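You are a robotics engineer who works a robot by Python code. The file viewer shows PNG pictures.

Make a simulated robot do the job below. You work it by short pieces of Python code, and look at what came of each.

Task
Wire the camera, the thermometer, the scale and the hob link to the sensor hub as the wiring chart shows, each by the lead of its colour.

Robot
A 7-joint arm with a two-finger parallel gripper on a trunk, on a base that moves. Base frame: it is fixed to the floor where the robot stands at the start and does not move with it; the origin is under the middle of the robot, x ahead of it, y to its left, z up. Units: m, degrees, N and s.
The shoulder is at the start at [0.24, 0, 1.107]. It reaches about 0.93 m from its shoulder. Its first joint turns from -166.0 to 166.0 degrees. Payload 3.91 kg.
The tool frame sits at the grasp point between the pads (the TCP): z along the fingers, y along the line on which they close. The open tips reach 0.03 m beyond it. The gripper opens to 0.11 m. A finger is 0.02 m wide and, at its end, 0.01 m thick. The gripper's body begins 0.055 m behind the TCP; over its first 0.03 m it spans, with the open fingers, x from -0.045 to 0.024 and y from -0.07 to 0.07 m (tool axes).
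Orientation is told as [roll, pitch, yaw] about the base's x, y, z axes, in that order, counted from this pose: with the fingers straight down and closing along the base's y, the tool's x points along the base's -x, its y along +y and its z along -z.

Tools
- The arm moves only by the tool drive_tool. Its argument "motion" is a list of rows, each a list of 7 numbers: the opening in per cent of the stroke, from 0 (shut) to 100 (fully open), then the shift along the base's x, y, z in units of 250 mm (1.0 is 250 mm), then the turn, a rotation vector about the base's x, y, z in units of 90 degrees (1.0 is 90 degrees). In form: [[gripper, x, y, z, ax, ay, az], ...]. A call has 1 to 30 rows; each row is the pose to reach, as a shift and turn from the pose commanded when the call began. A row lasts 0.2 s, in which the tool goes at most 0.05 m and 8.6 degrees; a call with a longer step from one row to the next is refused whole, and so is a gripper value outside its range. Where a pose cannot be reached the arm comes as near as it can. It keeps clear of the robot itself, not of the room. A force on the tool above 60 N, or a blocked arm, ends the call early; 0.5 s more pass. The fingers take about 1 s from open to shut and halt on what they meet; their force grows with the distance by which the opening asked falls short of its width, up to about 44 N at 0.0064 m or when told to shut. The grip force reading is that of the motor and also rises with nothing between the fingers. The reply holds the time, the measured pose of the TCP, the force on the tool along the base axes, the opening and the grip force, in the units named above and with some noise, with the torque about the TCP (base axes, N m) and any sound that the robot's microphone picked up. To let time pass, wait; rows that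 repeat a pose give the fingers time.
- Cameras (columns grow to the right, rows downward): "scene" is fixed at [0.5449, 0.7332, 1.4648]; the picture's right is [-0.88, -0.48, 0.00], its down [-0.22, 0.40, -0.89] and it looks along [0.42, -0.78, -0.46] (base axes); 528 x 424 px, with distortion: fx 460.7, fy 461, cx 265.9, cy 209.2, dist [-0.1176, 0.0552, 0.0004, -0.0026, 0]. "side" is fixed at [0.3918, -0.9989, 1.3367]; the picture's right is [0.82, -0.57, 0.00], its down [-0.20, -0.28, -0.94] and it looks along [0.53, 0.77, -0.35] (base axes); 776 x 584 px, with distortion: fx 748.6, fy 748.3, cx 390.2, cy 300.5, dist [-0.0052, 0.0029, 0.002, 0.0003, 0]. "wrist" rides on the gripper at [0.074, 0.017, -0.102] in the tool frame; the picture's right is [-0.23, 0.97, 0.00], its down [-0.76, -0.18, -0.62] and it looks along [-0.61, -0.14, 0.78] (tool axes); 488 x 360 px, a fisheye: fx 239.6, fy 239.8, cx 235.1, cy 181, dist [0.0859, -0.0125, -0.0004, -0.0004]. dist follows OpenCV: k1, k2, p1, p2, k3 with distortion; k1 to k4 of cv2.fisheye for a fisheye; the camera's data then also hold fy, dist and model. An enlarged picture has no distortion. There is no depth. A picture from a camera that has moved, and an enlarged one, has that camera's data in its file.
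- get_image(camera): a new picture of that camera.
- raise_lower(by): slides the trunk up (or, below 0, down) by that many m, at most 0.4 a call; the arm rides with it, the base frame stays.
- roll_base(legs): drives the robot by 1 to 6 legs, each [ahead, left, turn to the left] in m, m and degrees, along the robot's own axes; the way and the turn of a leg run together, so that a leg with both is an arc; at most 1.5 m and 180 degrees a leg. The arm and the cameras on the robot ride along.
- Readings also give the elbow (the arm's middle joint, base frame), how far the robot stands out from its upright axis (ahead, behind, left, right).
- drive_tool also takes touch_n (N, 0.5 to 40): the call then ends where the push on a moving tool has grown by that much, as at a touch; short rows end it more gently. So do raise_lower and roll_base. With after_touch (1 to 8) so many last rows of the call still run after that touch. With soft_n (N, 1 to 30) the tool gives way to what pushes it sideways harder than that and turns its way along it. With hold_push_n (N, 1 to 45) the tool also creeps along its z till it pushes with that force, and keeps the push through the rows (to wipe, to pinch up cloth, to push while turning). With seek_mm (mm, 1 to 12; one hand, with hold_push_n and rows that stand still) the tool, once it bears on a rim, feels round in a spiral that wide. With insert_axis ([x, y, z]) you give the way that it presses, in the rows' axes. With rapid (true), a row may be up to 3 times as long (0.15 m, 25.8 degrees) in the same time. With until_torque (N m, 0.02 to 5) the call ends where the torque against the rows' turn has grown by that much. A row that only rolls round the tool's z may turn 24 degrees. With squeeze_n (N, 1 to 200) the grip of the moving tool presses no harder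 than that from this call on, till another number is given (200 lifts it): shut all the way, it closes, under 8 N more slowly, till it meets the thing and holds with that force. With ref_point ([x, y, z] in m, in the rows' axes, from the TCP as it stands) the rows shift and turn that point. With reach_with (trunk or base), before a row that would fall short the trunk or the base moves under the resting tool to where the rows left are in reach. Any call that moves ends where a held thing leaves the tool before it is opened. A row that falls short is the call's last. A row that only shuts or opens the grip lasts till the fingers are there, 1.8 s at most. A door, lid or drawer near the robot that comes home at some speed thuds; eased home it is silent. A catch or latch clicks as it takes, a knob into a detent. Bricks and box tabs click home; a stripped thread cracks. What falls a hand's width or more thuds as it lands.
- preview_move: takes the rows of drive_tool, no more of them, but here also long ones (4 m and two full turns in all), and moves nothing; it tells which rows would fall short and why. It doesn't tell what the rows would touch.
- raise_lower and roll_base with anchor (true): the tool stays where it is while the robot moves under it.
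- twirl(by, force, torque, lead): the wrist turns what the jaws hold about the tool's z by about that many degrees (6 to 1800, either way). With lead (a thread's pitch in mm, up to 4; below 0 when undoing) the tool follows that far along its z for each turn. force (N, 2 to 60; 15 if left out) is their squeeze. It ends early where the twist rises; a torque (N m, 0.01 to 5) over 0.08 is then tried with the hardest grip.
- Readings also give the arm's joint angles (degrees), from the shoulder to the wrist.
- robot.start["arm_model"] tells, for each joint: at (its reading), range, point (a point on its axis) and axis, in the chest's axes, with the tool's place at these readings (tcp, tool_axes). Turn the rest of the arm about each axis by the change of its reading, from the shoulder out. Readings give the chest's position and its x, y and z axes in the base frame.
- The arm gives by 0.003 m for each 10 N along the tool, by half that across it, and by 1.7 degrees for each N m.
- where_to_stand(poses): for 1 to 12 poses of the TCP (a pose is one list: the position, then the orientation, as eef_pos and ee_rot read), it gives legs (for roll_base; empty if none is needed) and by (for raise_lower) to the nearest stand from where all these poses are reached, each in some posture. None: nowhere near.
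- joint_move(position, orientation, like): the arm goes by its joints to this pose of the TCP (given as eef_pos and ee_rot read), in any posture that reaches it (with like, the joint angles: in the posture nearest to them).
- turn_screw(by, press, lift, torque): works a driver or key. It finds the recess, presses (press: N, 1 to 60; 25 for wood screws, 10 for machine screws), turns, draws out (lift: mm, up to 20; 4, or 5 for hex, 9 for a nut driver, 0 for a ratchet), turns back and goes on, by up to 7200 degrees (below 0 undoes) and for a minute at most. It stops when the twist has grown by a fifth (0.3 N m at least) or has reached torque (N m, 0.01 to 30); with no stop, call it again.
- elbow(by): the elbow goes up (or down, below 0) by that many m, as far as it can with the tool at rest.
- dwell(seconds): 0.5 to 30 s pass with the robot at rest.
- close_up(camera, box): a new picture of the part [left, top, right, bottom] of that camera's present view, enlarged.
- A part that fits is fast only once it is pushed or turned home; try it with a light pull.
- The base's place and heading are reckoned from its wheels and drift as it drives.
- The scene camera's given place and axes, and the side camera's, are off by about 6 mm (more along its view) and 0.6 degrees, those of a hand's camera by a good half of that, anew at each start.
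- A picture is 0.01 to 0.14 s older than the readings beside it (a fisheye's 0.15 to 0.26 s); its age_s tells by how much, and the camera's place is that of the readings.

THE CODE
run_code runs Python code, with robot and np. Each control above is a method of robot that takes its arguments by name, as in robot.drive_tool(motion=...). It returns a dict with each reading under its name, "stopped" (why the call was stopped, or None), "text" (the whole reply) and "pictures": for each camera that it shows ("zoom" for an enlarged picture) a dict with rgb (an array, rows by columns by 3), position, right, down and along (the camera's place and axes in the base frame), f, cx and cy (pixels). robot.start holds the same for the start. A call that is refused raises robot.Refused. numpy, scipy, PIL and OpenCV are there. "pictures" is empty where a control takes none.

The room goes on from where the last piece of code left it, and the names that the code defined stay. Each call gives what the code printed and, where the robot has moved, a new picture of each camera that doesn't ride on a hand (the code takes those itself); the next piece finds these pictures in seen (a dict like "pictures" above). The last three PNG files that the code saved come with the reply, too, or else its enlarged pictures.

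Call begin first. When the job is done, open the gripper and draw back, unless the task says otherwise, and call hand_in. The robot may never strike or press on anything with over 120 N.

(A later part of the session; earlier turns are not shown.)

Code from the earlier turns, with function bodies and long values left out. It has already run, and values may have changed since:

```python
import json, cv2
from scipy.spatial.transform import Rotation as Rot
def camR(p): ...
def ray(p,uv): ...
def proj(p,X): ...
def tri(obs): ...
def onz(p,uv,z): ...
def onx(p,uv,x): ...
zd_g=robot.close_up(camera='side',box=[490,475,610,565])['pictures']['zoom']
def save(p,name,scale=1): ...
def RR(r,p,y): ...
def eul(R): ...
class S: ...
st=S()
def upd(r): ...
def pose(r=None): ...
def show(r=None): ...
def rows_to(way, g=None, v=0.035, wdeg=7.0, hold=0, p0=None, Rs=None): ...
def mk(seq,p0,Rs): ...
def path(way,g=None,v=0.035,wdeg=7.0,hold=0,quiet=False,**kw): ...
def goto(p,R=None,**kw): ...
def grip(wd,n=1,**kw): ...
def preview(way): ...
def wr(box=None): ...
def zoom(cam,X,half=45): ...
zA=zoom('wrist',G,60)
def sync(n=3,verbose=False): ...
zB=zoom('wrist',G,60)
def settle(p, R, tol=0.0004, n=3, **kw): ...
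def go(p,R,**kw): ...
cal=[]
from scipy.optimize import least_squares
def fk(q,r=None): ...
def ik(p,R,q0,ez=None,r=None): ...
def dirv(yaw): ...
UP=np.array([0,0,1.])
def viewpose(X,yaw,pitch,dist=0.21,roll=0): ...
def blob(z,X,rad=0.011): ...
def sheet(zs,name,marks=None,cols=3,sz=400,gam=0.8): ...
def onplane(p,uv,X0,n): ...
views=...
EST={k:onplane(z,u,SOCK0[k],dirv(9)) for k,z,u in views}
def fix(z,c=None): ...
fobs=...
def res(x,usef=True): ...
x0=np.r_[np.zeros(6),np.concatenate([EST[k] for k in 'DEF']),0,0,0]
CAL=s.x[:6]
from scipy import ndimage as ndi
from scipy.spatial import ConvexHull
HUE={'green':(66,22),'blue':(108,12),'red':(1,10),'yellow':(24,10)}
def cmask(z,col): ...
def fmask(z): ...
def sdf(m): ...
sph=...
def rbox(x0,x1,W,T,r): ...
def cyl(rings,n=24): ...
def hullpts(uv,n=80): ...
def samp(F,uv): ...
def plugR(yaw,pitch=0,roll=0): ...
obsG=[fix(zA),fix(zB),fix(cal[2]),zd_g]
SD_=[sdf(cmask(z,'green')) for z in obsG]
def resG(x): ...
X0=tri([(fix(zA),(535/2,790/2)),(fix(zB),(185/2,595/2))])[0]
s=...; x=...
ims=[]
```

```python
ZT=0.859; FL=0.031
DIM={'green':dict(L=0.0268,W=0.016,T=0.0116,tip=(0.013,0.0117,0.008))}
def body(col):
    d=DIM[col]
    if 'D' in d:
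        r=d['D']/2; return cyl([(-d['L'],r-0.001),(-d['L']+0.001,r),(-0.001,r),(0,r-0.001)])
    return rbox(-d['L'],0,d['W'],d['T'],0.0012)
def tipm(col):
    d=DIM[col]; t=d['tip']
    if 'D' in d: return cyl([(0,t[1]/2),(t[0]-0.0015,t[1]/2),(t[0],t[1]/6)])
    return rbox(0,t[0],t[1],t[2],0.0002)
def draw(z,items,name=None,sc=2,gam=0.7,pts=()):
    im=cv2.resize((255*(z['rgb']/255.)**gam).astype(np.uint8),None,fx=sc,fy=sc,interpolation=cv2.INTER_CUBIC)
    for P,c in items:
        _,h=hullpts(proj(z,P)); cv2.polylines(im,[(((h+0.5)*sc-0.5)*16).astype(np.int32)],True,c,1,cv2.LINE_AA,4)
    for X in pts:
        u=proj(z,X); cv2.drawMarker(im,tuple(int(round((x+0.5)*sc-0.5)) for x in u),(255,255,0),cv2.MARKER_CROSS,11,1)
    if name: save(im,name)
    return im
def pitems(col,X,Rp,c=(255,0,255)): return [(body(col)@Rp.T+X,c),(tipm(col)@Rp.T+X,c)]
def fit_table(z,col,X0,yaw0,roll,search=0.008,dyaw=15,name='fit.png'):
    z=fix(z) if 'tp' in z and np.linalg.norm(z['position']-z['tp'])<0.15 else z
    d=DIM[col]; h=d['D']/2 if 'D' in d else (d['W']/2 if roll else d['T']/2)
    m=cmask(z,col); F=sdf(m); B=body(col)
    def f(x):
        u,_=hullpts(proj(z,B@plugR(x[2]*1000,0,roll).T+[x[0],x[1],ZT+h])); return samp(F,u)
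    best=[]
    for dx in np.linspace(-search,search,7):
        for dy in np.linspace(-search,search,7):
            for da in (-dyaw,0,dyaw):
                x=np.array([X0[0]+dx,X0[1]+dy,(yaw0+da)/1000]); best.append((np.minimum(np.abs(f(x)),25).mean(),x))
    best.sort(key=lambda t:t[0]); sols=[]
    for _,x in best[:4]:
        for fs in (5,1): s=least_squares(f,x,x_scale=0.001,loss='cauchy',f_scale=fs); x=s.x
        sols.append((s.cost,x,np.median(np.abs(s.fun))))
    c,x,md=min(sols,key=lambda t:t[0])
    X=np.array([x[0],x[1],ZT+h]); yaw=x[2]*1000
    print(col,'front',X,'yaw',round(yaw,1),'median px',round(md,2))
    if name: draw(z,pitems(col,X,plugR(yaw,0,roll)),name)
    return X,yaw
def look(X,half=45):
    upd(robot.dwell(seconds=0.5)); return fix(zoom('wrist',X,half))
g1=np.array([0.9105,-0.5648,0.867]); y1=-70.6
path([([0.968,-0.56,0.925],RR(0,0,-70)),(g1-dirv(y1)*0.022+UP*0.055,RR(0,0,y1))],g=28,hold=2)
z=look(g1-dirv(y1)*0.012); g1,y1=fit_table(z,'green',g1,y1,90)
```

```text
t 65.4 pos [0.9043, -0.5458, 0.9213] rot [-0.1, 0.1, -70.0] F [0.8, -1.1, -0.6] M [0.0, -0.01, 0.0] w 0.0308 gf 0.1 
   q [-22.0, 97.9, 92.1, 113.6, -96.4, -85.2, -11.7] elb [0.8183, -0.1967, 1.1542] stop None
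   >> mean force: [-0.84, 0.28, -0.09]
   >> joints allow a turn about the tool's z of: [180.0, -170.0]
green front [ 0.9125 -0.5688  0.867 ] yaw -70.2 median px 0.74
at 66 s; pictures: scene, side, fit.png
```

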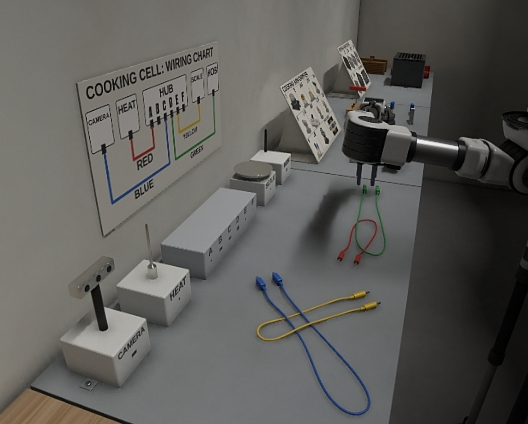

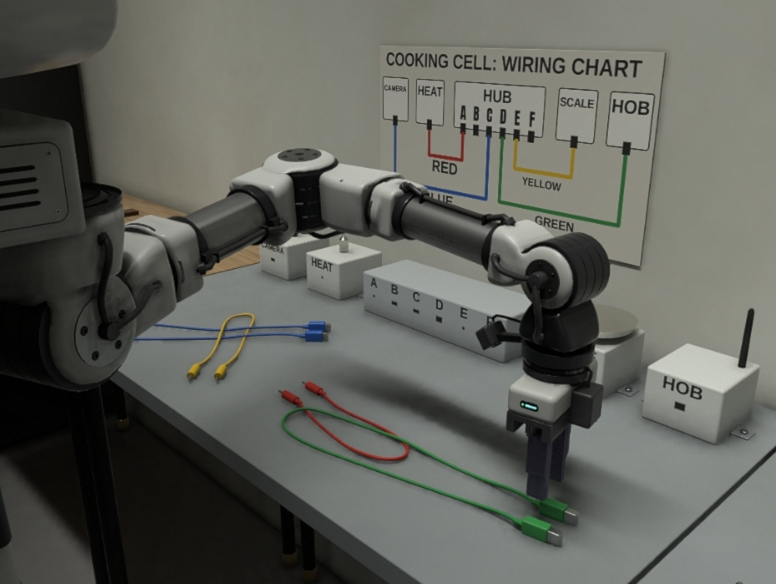

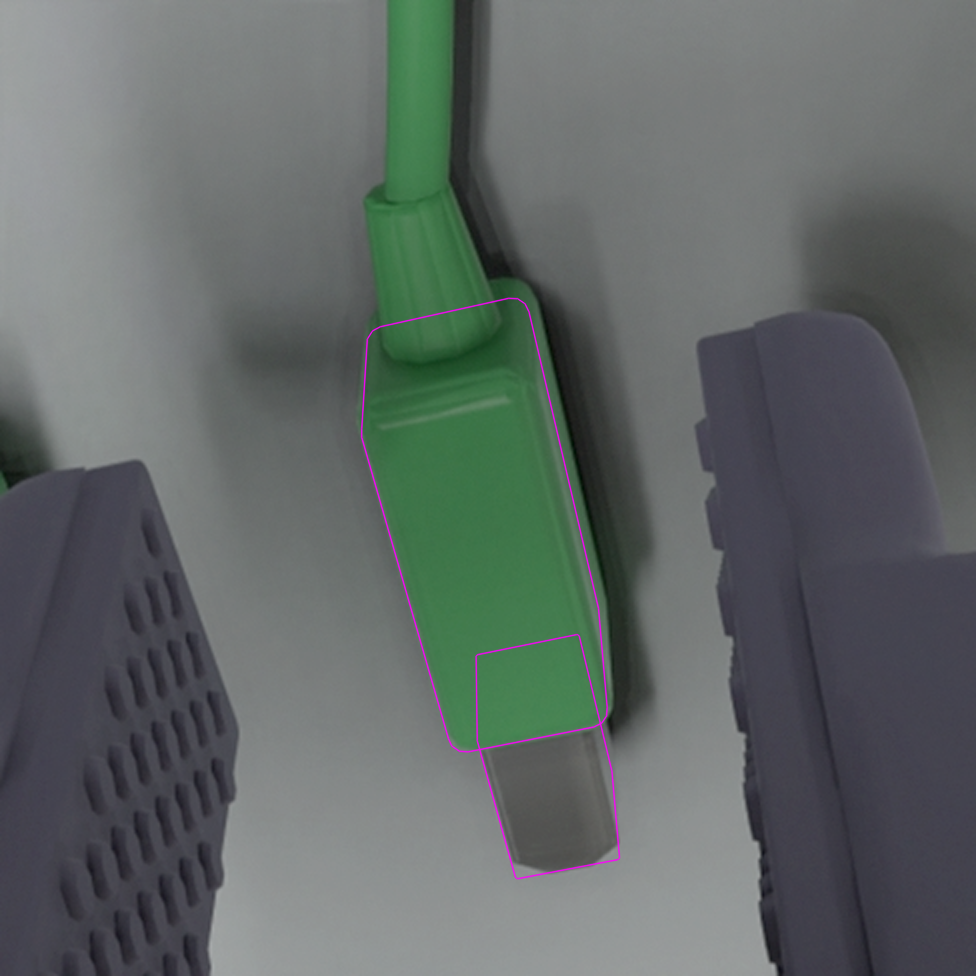

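```python
DIM['green'].update(L=0.028,T=0.012,W=0.016)
g1,y1=fit_table(z,'green',g1,y1,90,name=None)
def roll_way(p,R,piv,ax,phi,lift,n=10):
    out=[]
    for i in range(1,n+1):
        Q=Rot.from_rotvec(ax*np.radians(phi*i/n)).as_matrix()
        out.append((piv+Q@(p-piv)+UP*lift*min(1,i/n*1.5),Q@R))
    return out
def lowest(p,R,w):
    P={'tip':[[sx*.01,sy*(w/2+.0115),0.031] for sx in(-1,1) for sy in(-1,1)],'step':[[sx*.01,sy*(w/2+.017),0.011] for sx in(-1,1) for sy in(-1,1)],'body':[[x,sy*.07,-0.055] for x in(-.045,.024) for sy in(-1,1)]}
    return {k:round(float(min((p+R@np.array(a))[2] for a in v)-ZT),4) for k,v in P.items()}
pg=g1-dirv(y1)*0.014; pg[2]=ZT+FL+0.009; Rg=RR(0,0,y1)
piv=pg+dirv(y1+90)*0.006; piv[2]=ZT
way=roll_way(pg,Rg,piv,dirv(y1),-52,0.005)
q=st.last['joint angles']
for p,R in way[1::2]:
    q,e,el=ik(p,R,q,1.16); print(q,e,el,lowest(p,R,0.012),fk(q)[2][5])
preview([(pg,Rg)]+way)
go(pg+UP*0.012,Rg)
grip(0.024,n=3,quiet=True)
go(pg,Rg,v=0.006)
z=look(g1-dirv(y1)*0.012); draw(z,pitems('green',g1,plugR(y1,0,90)),'fit.png')
zs=zoom('side',pg-UP*0.03,60); save(zs,'zs.png')
```

```text
green front [ 0.9131 -0.5686  0.867 ] yaw -69.5 median px 1.15
[ -20.1   99.2   97.6  105.8 -107.5  -79.4   -3.5] 0.0 [ 0.823 -0.206  1.16 ] {'tip': 0.0083, 'step': 0.027, 'body': 0.0834} [ 0.9493 -0.5403  1.1026]
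[ -19.4   99.5  100.2   98.5 -119.2  -79.9    5.5] 0.0 [ 0.825 -0.21   1.16 ] {'tip': 0.0073, 'step': 0.0241, 'body': 0.0691} [ 0.9903 -0.5247  1.0935]
[ -17.5   99.9  104.4   90.9 -131.2  -81.9   14.4] 0.0 [ 0.829 -0.22   1.16 ] {'tip': 0.0062, 'step': 0.0205, 'body': 0.0526} [ 1.0277 -0.5112  1.0764]
[ -14.4  100.5  110.7   82.8 -143.8  -85.4   23.3] 0.0 [ 0.836 -0.237  1.159] {'tip': 0.0041, 'step': 0.0154, 'body': 0.0335} [ 1.0621 -0.4979  1.0517]
[  -9.6  101.2  119.9   74.4 -157.6  -90.4   32.5] 0.0 [ 0.844 -0.264  1.159] {'tip': 0.0015, 'step': 0.0095, 'body': 0.0131} [ 1.0913 -0.4874  1.0195]
every row is in reach
at [ 0.9081 -0.5542  0.9108] [0.1, -0.3, -69.4] err [-0.0001  0.0013 -0.0002]
at [ 0.9091 -0.5558  0.8969] [-0.1, 0.2, -69.8] err [ 0.0009 -0.0003 -0.0021]
at 73 s; pictures: scene, side, fit.png, zs.png
```

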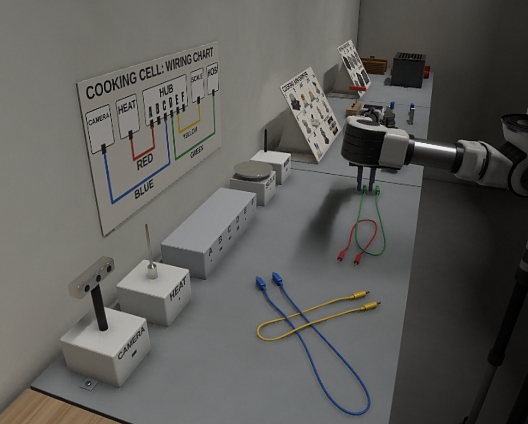

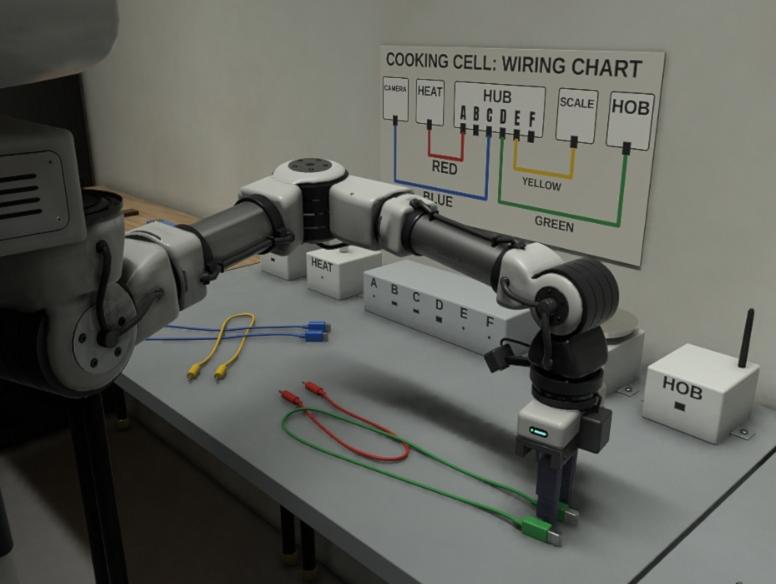

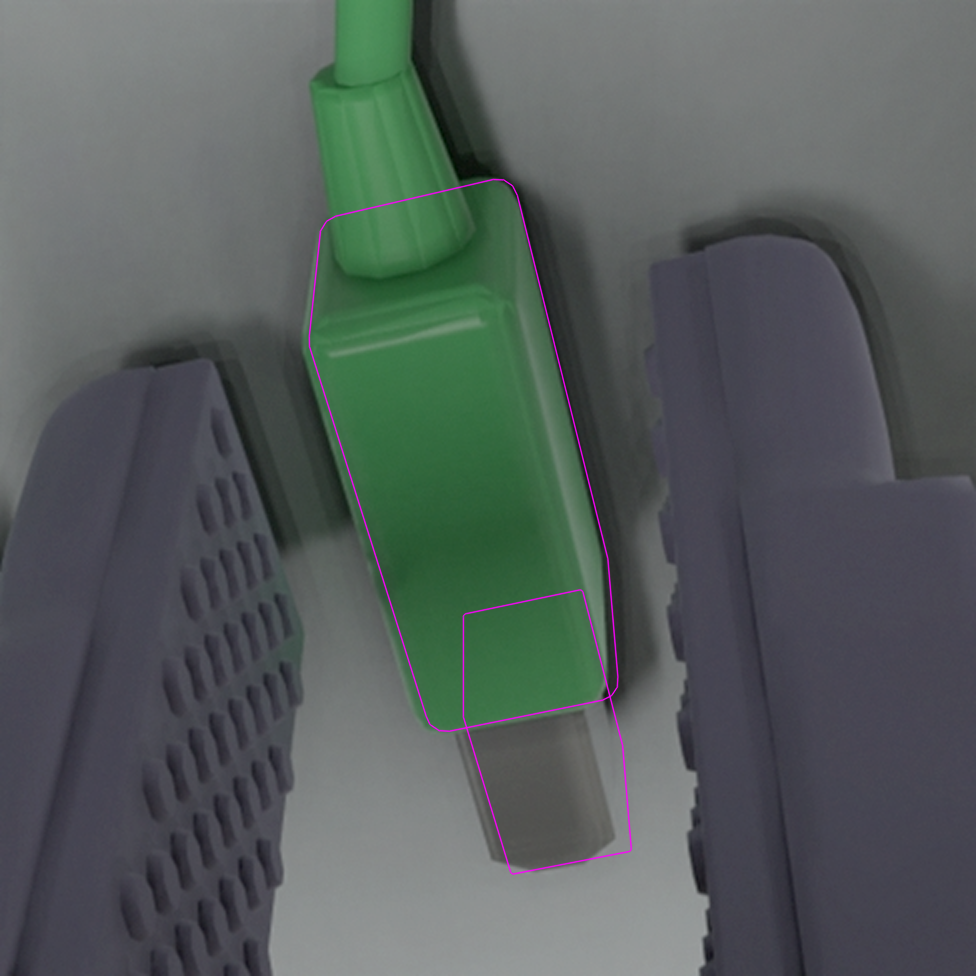

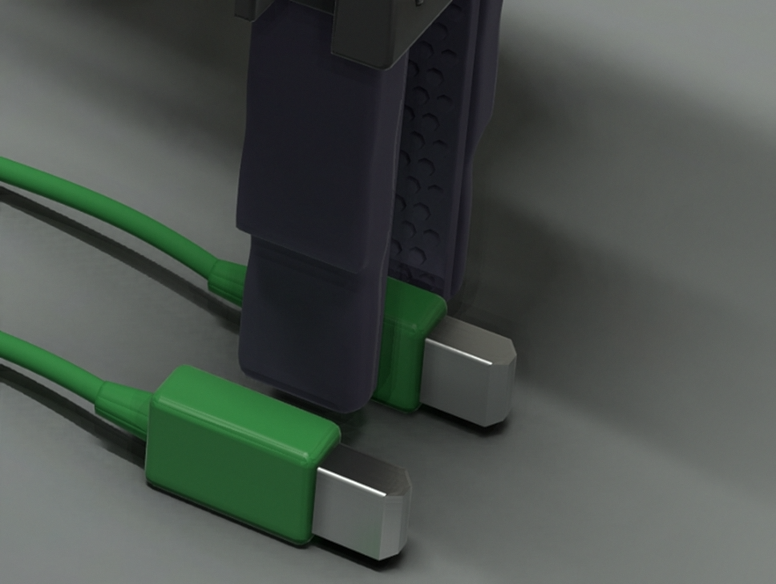

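```python
def step(d,n=3,**kw):
    p0=pose()[0]
    r=upd(robot.drive_tool(motion=[[st.g]+list(np.array(d)/0.25)+[0,0,0]]*n,**kw))
    st.cp=st.cp+np.array(d)
    print('asked',np.array(d)*1000,'got',(pose()[0]-p0)*1000,r['ee_rot'],r['time'])
for d in [(0,0,0),(0,0,0.001),(0,0,0.001),(0,0,0.001),(0,0,0.001),(0,0,0.001),(0,0,-0.001),(0,0,-0.001),(0,0,-0.001),(0,0,0),(0,0,0)]:
    step(d)
show(); print(st.cp,pg)
```

```text
asked [0 0 0] got [0. 0. 0.] [-0.1, 0.1, -69.8] 74.0
asked [0. 0. 1.] got [-0.3  0.5  0.5] [-0.1, 0.1, -69.8] 74.8
asked [0. 0. 1.] got [-0.3  0.9  1.9] [-0.1, 0.1, -69.8] 75.5
asked [0. 0. 1.] got [ 0.6 -0.5  1.3] [-0.1, 0.1, -69.8] 76.2
asked [0. 0. 1.] got [ 0.2 -0.8  1.1] [-0.1, 0.1, -69.8] 76.9
asked [0. 0. 1.] got [-0.4 -0.4  1.2] [-0.1, 0.1, -69.8] 77.6
asked [ 0.  0. -1.] got [ 1.1  0.6 -1.8] [-0.1, 0.1, -69.8] 78.3
asked [ 0.  0. -1.] got [-2.  -0.8 -1.3] [-0.1, 0.1, -69.8] 79.0
asked [ 0.  0. -1.] got [ 1.1  2.4 -0.6] [-0.1, 0.1, -69.8] 79.7
asked [0 0 0] got [-0.1 -0.1  0. ] [-0.1, 0.1, -69.8] 80.4
asked [0 0 0] got [0. 0. 0.] [-0.1, 0.1, -69.8] 81.1
t 81.1 pos [0.909, -0.554, 0.8992] rot [-0.1, 0.1, -69.8] F [0.1, 0.2, -0.1] M [0.0, 0.02, 0.02] w 0.0237 gf 0.0 
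   q [-20.0, 97.1, 94.3, 111.9, -95.2, -83.6, -11.9] elb [0.8232, -0.2086, 1.1448] stop None
   >> mean force: [-0.05, 0.0, -0.12]
   >> joints allow a turn about the tool's z of: [180.0, -160.0]
[ 0.908  -0.5558  0.8999] [ 0.9082 -0.5555  0.899 ]
at 81 s; pictures: scene, side
```

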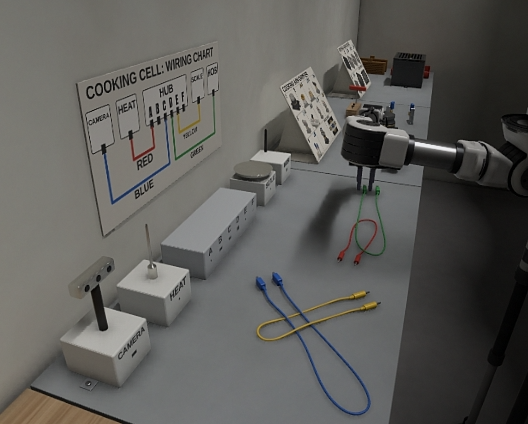

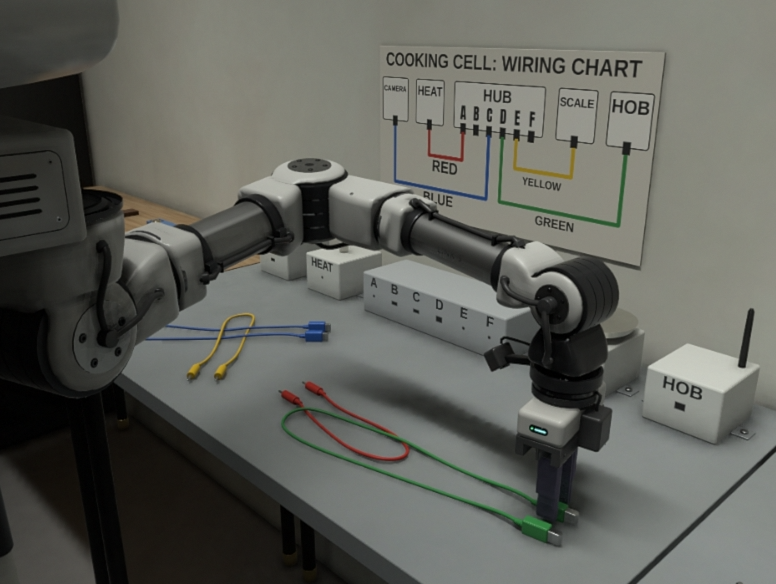

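```python
def settle(p,R,tol=0.0009,n=8,W=None,**kw):
    for i in range(n):
        pm,Rm=pose()
        e=np.array(p)-pm; er=Rot.from_matrix(R@Rm.T)
        ee=e if W is None else W@e
        if np.linalg.norm(ee)<tol and er.magnitude()<np.radians(0.6): break
        k=0.8 if np.linalg.norm(e)>0.003 else 0.4
        r=path([(st.cp+k*e,Rot.from_rotvec(er.as_rotvec()*0.6).as_matrix()@st.cR)],hold=2,quiet=True,**kw)
        if r['stopped']: show(); break
    pm,Rm=pose(); return pm-np.array(p)
print(settle(pg,Rg))
grip(0.0,n=3,squeeze_n=12)
r=path(way,wdeg=5.3,hold=2,touch_n=8)
zs=zoom('side',pg-UP*0.02,70); save(zs,'zs.png')
z=look(g1-dirv(y1)*0.012); save(z,'w.png',1.5)
```

```text
[ 0.0002  0.0006 -0.0006]
t 83.8 pos [0.9084, -0.5549, 0.8985] rot [-0.2, 0.2, -69.4] F [-0.6, 0.3, 0.3] M [0.0, -0.03, 0.01] w 0.0115 gf 14.4 
   q [-20.0, 97.1, 94.3, 112.0, -95.2, -83.6, -12.6] elb [0.8232, -0.2086, 1.1448] stop None
   >> mean force: [-0.28, 0.14, 0.17]
   >> joints allow a turn about the tool's z of: [180.0, -160.0]
t 86.6 pos [0.9404, -0.543, 0.893] rot [-52.1, 0.1, -69.3] F [-0.3, -0.3, -0.1] M [0.02, 0.05, -0.03] w 0.0115 gf 14.6 
   q [-15.4, 80.4, 89.7, 74.3, -130.6, -104.1, 14.0] elb [0.8336, -0.2339, 1.0395] stop None
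   >> mean force: [0.2, -0.05, 0.04]
   >> joints allow a turn about the tool's z of: [160.0, -200.0]
at 87 s; pictures: scene, side, zs.png, w.png
```

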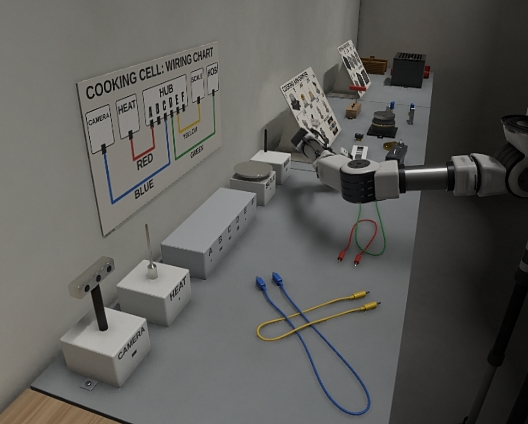

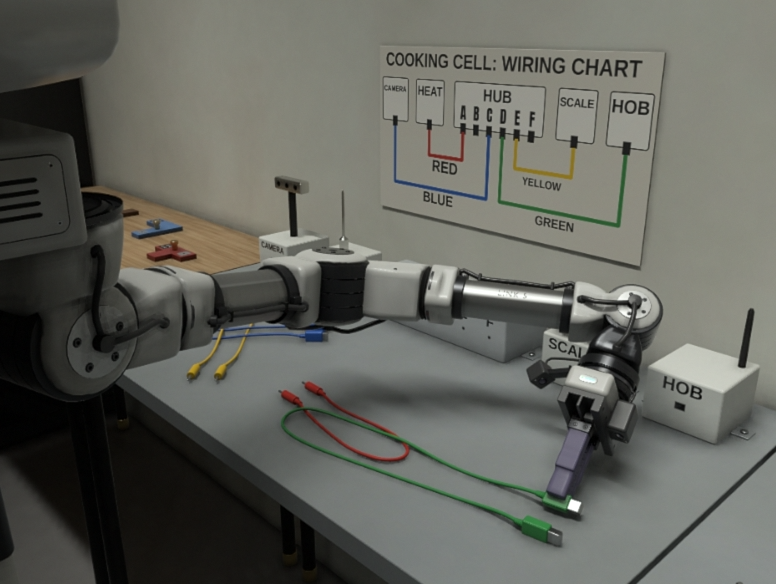

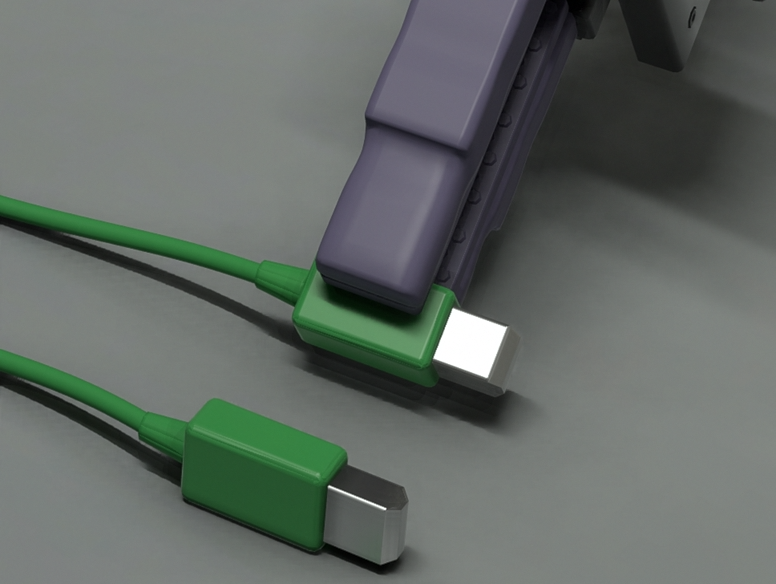

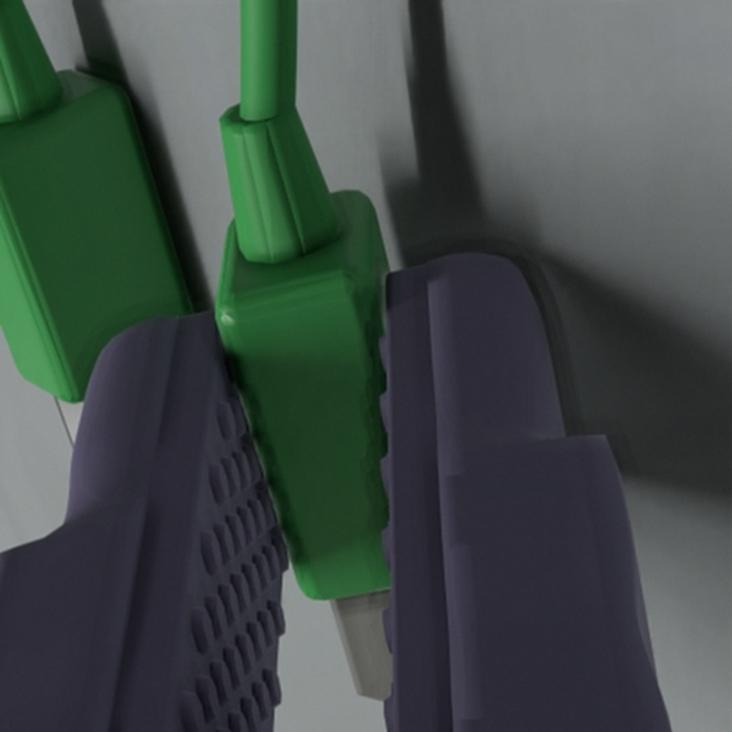

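```python
def release_rolled(side_dir,wopen,w0):
    p,R=st.cp.copy(),st.cR.copy()
    yax=R[:,1]*np.sign(R[2,1])
    p1=p+yax*(wopen-w0)/2*0.8
    path([(p1,R)],g=wopen/0.11*100,hold=4,quiet=True)
    p2=p1+side_dir*0.018+UP*0.004
    path([(p2,R)],v=0.003,hold=1,quiet=True,touch_n=8)
    path([(p2+UP*0.035,R)],v=0.012,quiet=True)
release_rolled(dirv(y1+90),0.017,0.0115)
show()
zs=zoom('side',pg-UP*0.02,70); save(zs,'zs.png')
```

```text
t 91.1 pos [0.9571, -0.5387, 0.9342] rot [-52.0, 0.2, -69.5] F [-0.7, 0.7, 0.1] M [-0.01, 0.0, 0.0] w 0.0169 gf 0.1 
   q [-14.1, 83.2, 86.9, 71.0, -132.5, -107.9, 13.3] elb [0.8382, -0.2431, 1.0578] stop None
   >> joints allow a turn about the tool's z of: [160.0, -200.0]
at 91 s; pictures: scene, side, zs.png
```

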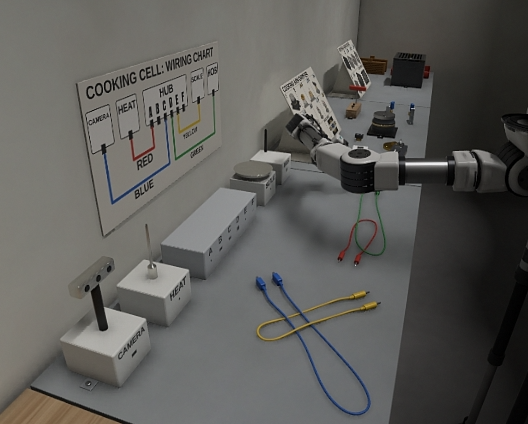

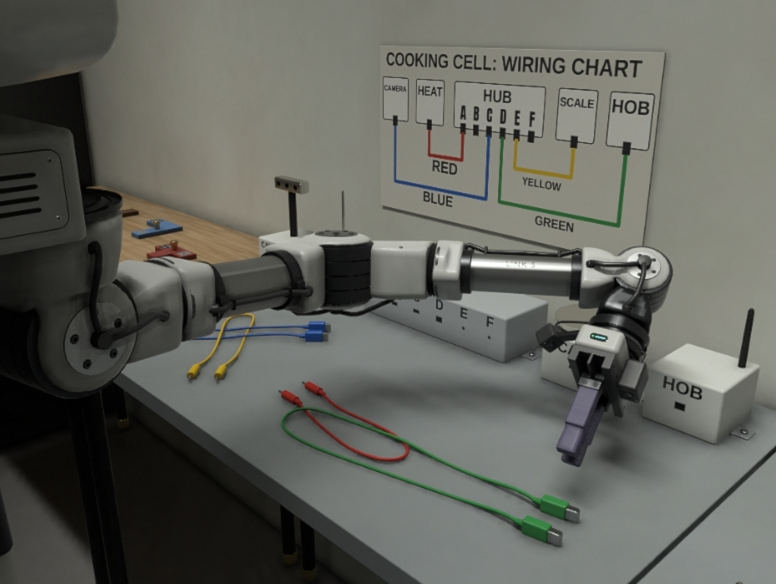

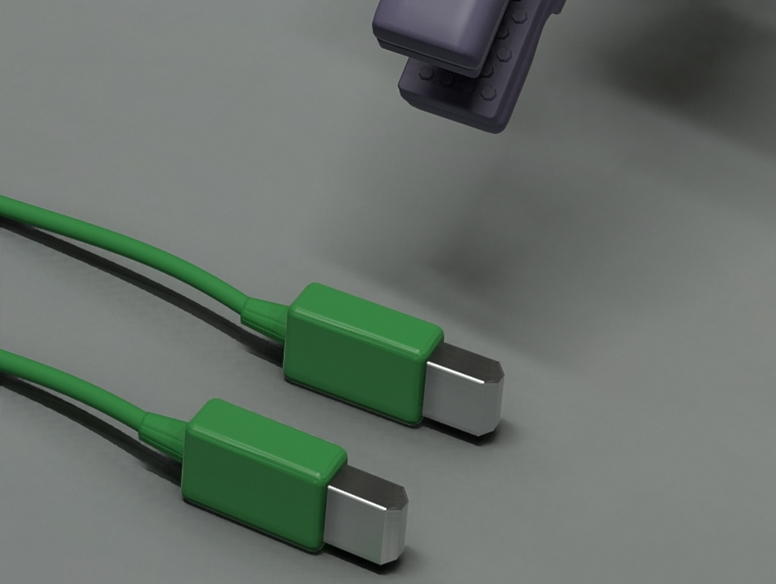

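```python
def up_elbow(zt=1.2):
    d=zt-st.last['elbow'][2]
    if d>0.02:
        r=upd(robot.elbow(by=float(d))); print('elbow',r['elbow'],r['joint angles'],r['stopped'])
path([(st.cp+UP*0.02,st.cR),(g1-dirv(y1)*0.03+UP*0.075,RR(0,0,y1))],g=0.05/0.11*100,hold=1,quiet=True)
up_elbow(1.22)
go(g1-dirv(y1)*0.022+UP*0.055,RR(0,0,y1))
z=look(g1-dirv(y1)*0.012,55); g1,y1=fit_table(z,'green',g1,y1,90)
```

```text
elbow [0.8018, -0.2004, 1.2234] [-22.5, 110.6, 96.4, 113.9, -106.8, -76.3, -9.5] None
at [ 0.9057 -0.5478  0.9214] [-0.1, 0.0, -69.7] err [ 0.0003  0.0002 -0.0006]
green front [ 0.916  -0.5662  0.867 ] yaw -69.9 median px 0.64
at 100 s; pictures: scene, side, fit.png
```

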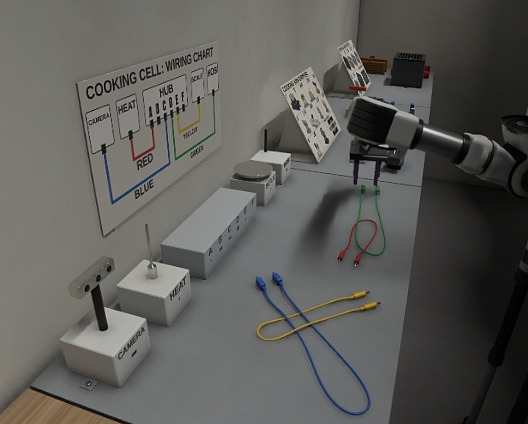

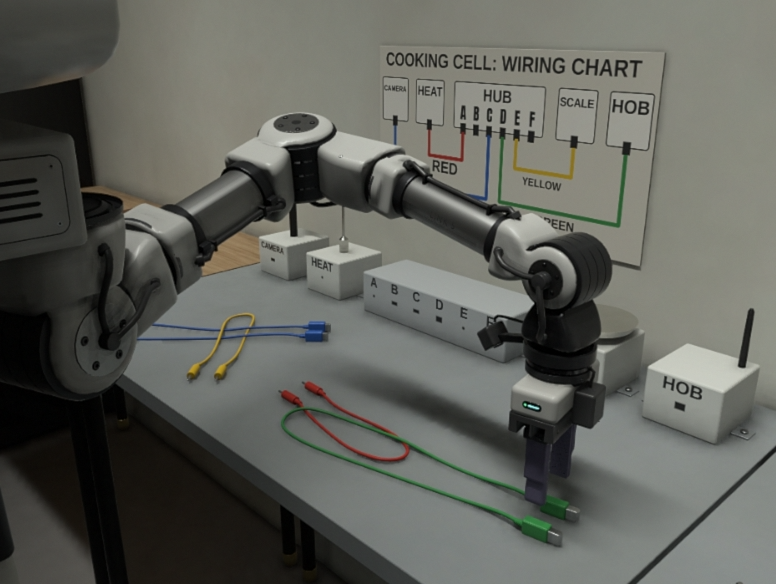

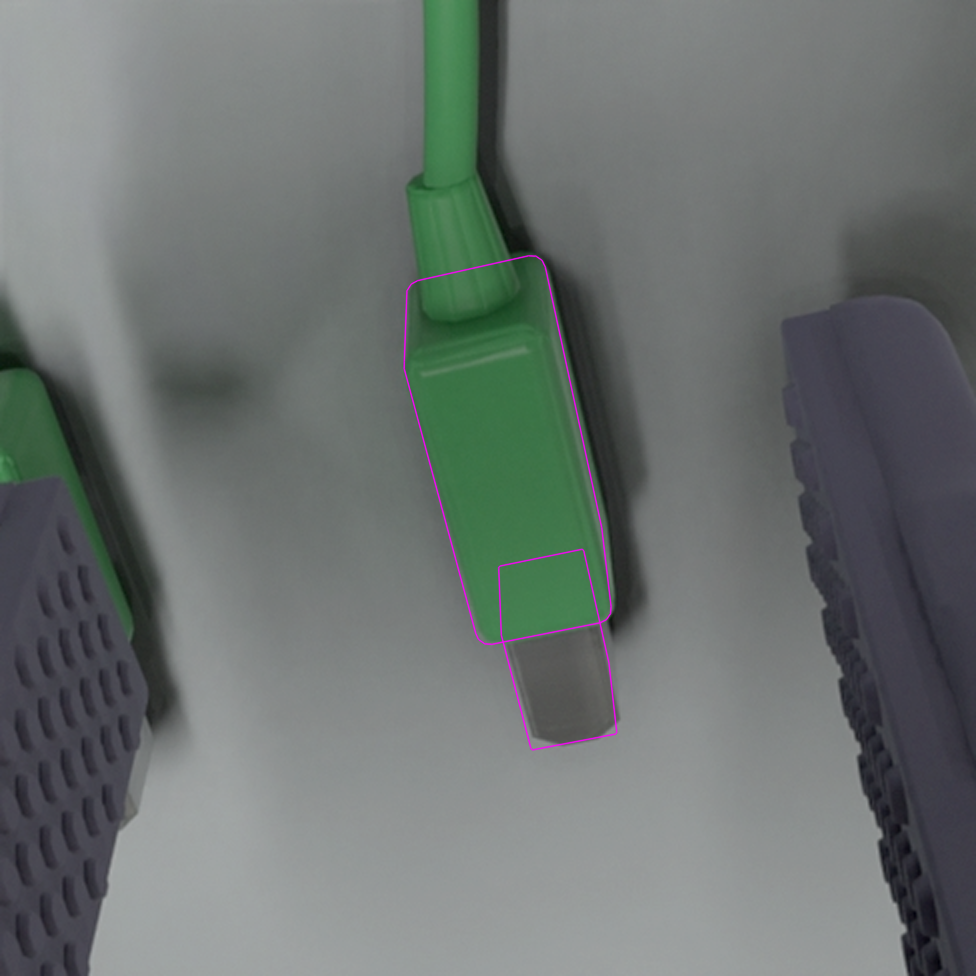

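```python
def flip(col,X,yaw,side,h0=None,tyaw=None,end=True):
    # side=+1: the plug tips to its left
    d=DIM[col];T,W=d['T'],d['W']; w=st.last['width']
    sd=dirv(yaw+90)*side; R=RR(0,0,yaw if tyaw is None else tyaw)
    piv=X-dirv(yaw)*d['L']*0.5+sd*T/2; piv[2]=ZT
    h=h0 or W-0.0035
    def P(s,zz): return piv+sd*(s+w/2)+UP*(zz+FL)
    path([(P(-T-0.004,W+0.012),R)],quiet=True)
    go(P(-T-0.004,h),R,v=0.006)
    pts=[(-T-0.002,h),(-T,h)]
    for th in (8,16,25,35,45,55):
        t=np.radians(th); pts.append((-T*np.cos(t)+h*np.sin(t),T*np.sin(t)+h*np.cos(t)))
    pts+=[(h*0.62,max(pts[-1][1]-0.001,T+0.003)),(h*0.9,T+0.003),(h*1.1,T+0.003)]
    off=st.cp-pose()[0]*0-P(-T-0.004,h)
    r=path([(P(*a)+off*0.5,R) for a in pts],v=0.01,hold=1,touch_n=6)
    if end: path([(st.cp+UP*0.03,R)],quiet=True,hold=1)
flip('green',g1,y1,+1,end=False)
zs=zoom('side',pg-UP*0.02,70); save(zs,'zs.png')
z=look(g1-dirv(y1)*0.012+dirv(y1+90)*0.014,55); save(z,'w.png',1.5)
```

```text
at [ 0.9245 -0.548   0.9024] [0.4, 0.3, -69.8] err [-0.0008 -0.0001 -0.0001]
t 108.7 pos [0.9541, -0.5374, 0.9028] rot [-0.1, 0.1, -69.8] F [-0.4, -0.1, 0.3] M [0.02, 0.01, 0.0] w 0.05 gf 0.1 
   q [-20.1, 103.5, 98.9, 104.9, -101.1, -78.3, -3.3] elb [0.8166, -0.2116, 1.1757] stop None
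   >> joints allow a turn about the tool's z of: [170.0, -170.0]
at 110 s; pictures: scene, side, zs.png, w.png
```

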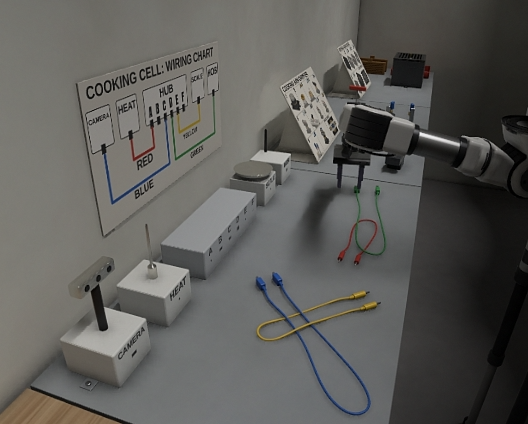

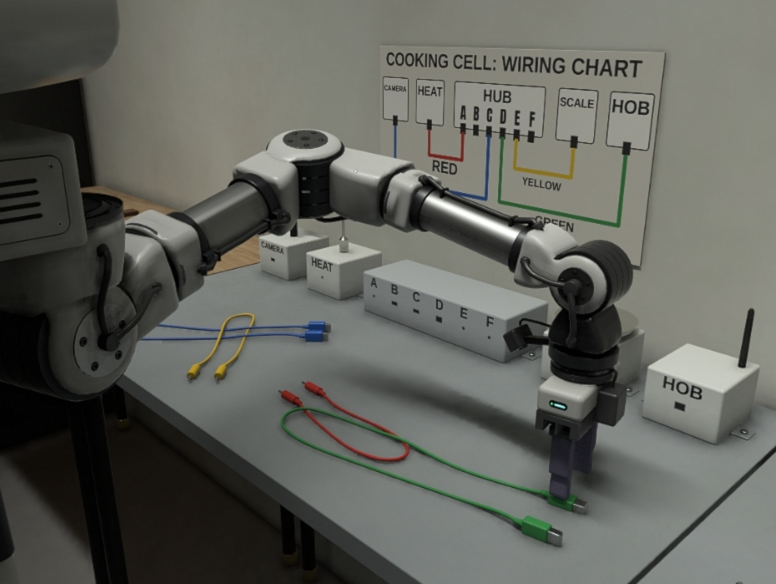

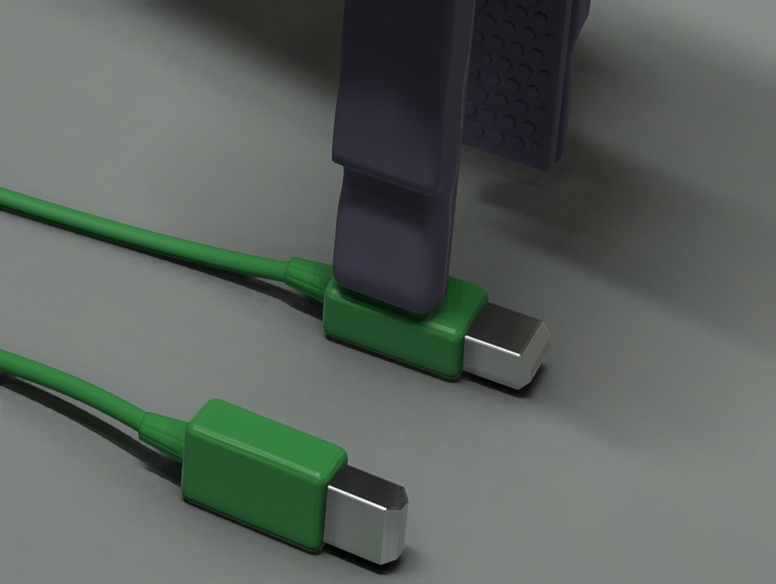

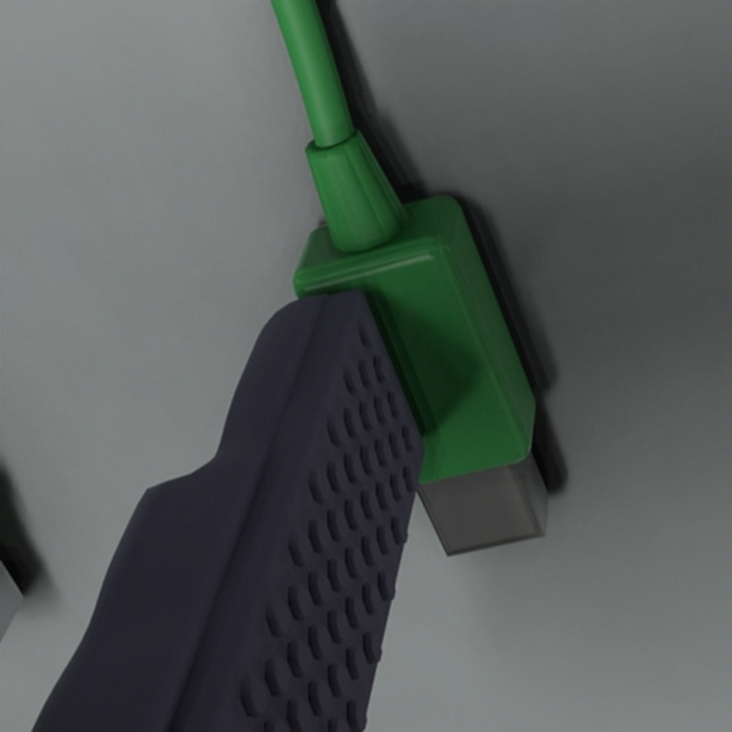

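```python
g1=g1+dirv(y1+90)*0.018
path([(st.cp+UP*0.025,st.cR),(g1-dirv(y1)*0.022+UP*0.055,RR(0,0,y1))],hold=1,quiet=True)
z=look(g1-dirv(y1)*0.012,55); g1,y1=fit_table(z,'green',g1,y1,0,name='f1.png')
g2=np.array([0.8755,-0.582,0.867]); y2=-70
goto(g2-dirv(y2)*0.022+UP*0.055,RR(0,0,y2),hold=1,quiet=True)
z=look(g2-dirv(y2)*0.012,55); g2,y2=fit_table(z,'green',g2,y2,90,name='f2.png')
```

```text
green front [ 0.9353 -0.5581  0.865 ] yaw -67.1 median px 0.96
green front [ 0.8734 -0.582   0.867 ] yaw -70.1 median px 1.15
at 113 s; pictures: scene, side, f1.png, f2.png
```

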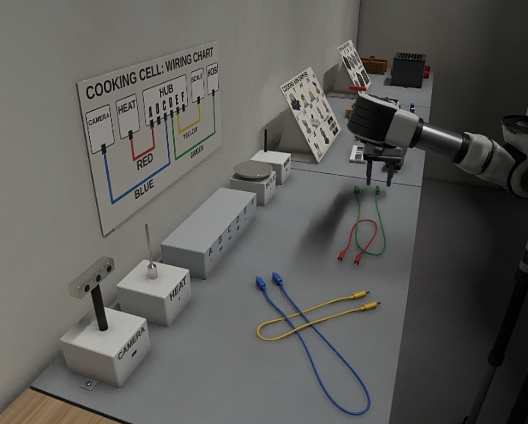

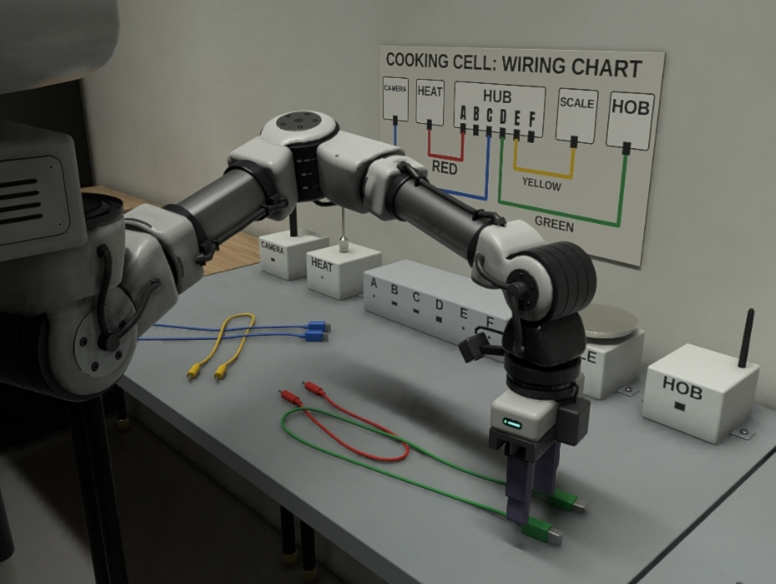

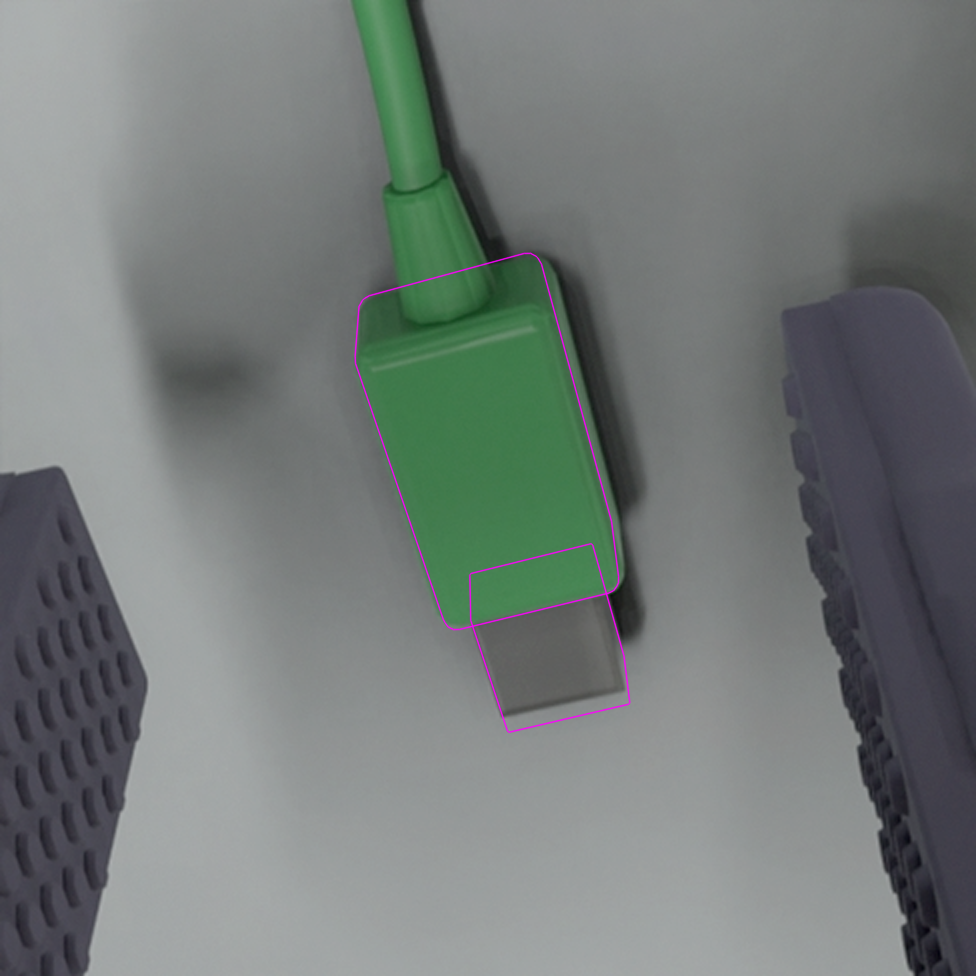

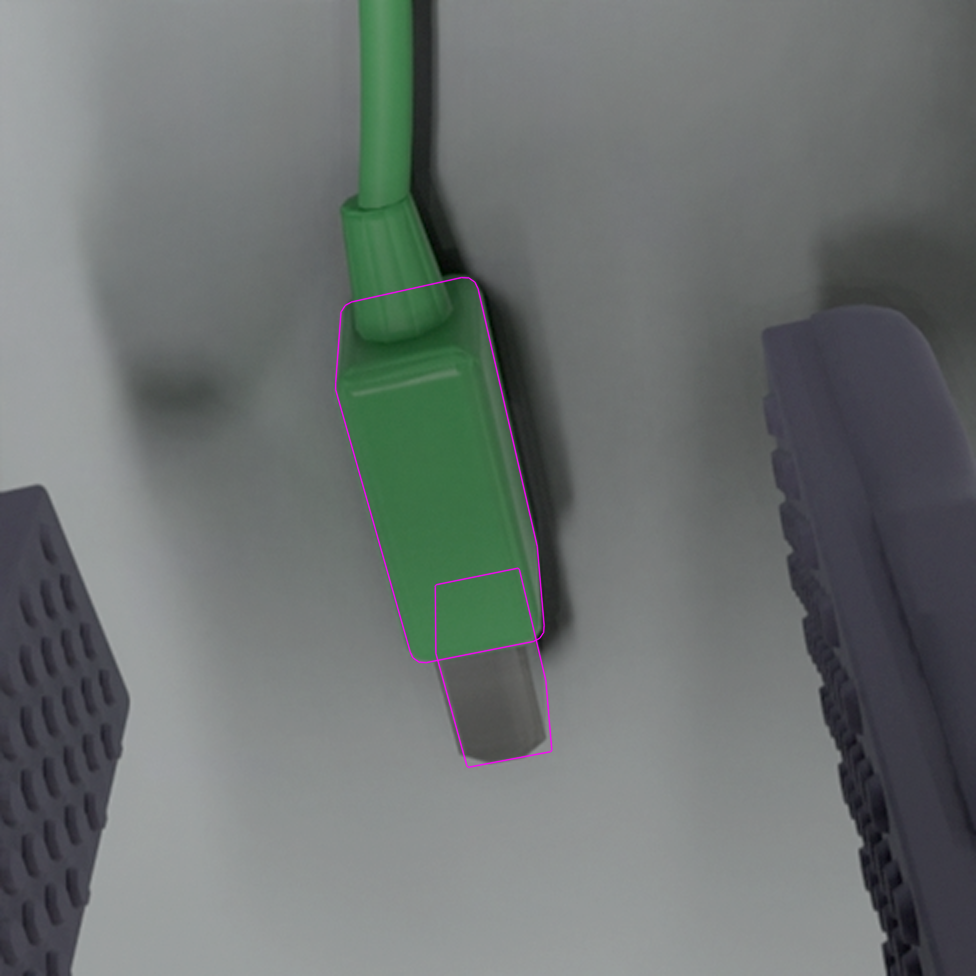

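```python
flip('green',g2,y2,-1)
g2=g2+dirv(y2-90)*0.018
goto(g2-dirv(y2)*0.022+UP*0.055,RR(0,0,y2),hold=1,quiet=True)
z=look(g2-dirv(y2)*0.012,55); g2,y2=fit_table(z,'green',g2,y2,0,name='f2.png')
```

```text
at [ 0.8546 -0.5744  0.9022] [-0.1, 0.0, -70.2] err [ 0.0001 -0.0005 -0.0003]
t 120.9 pos [0.8248, -0.5849, 0.9052] rot [-0.1, 0.0, -69.8] F [-0.2, -0.2, -0.1] M [-0.02, 0.0, 0.0] w 0.05 gf 0.0 
   q [-16.3, 106.6, 97.1, 123.1, -100.5, -75.2, -25.1] elb [0.8231, -0.2336, 1.1955] stop None
   >> joints allow a turn about the tool's z of: [190.0, -150.0]
green front [ 0.8413 -0.5937  0.865 ] yaw -88.5 median px 5.61
at 123 s; pictures: scene, side, f2.png
```

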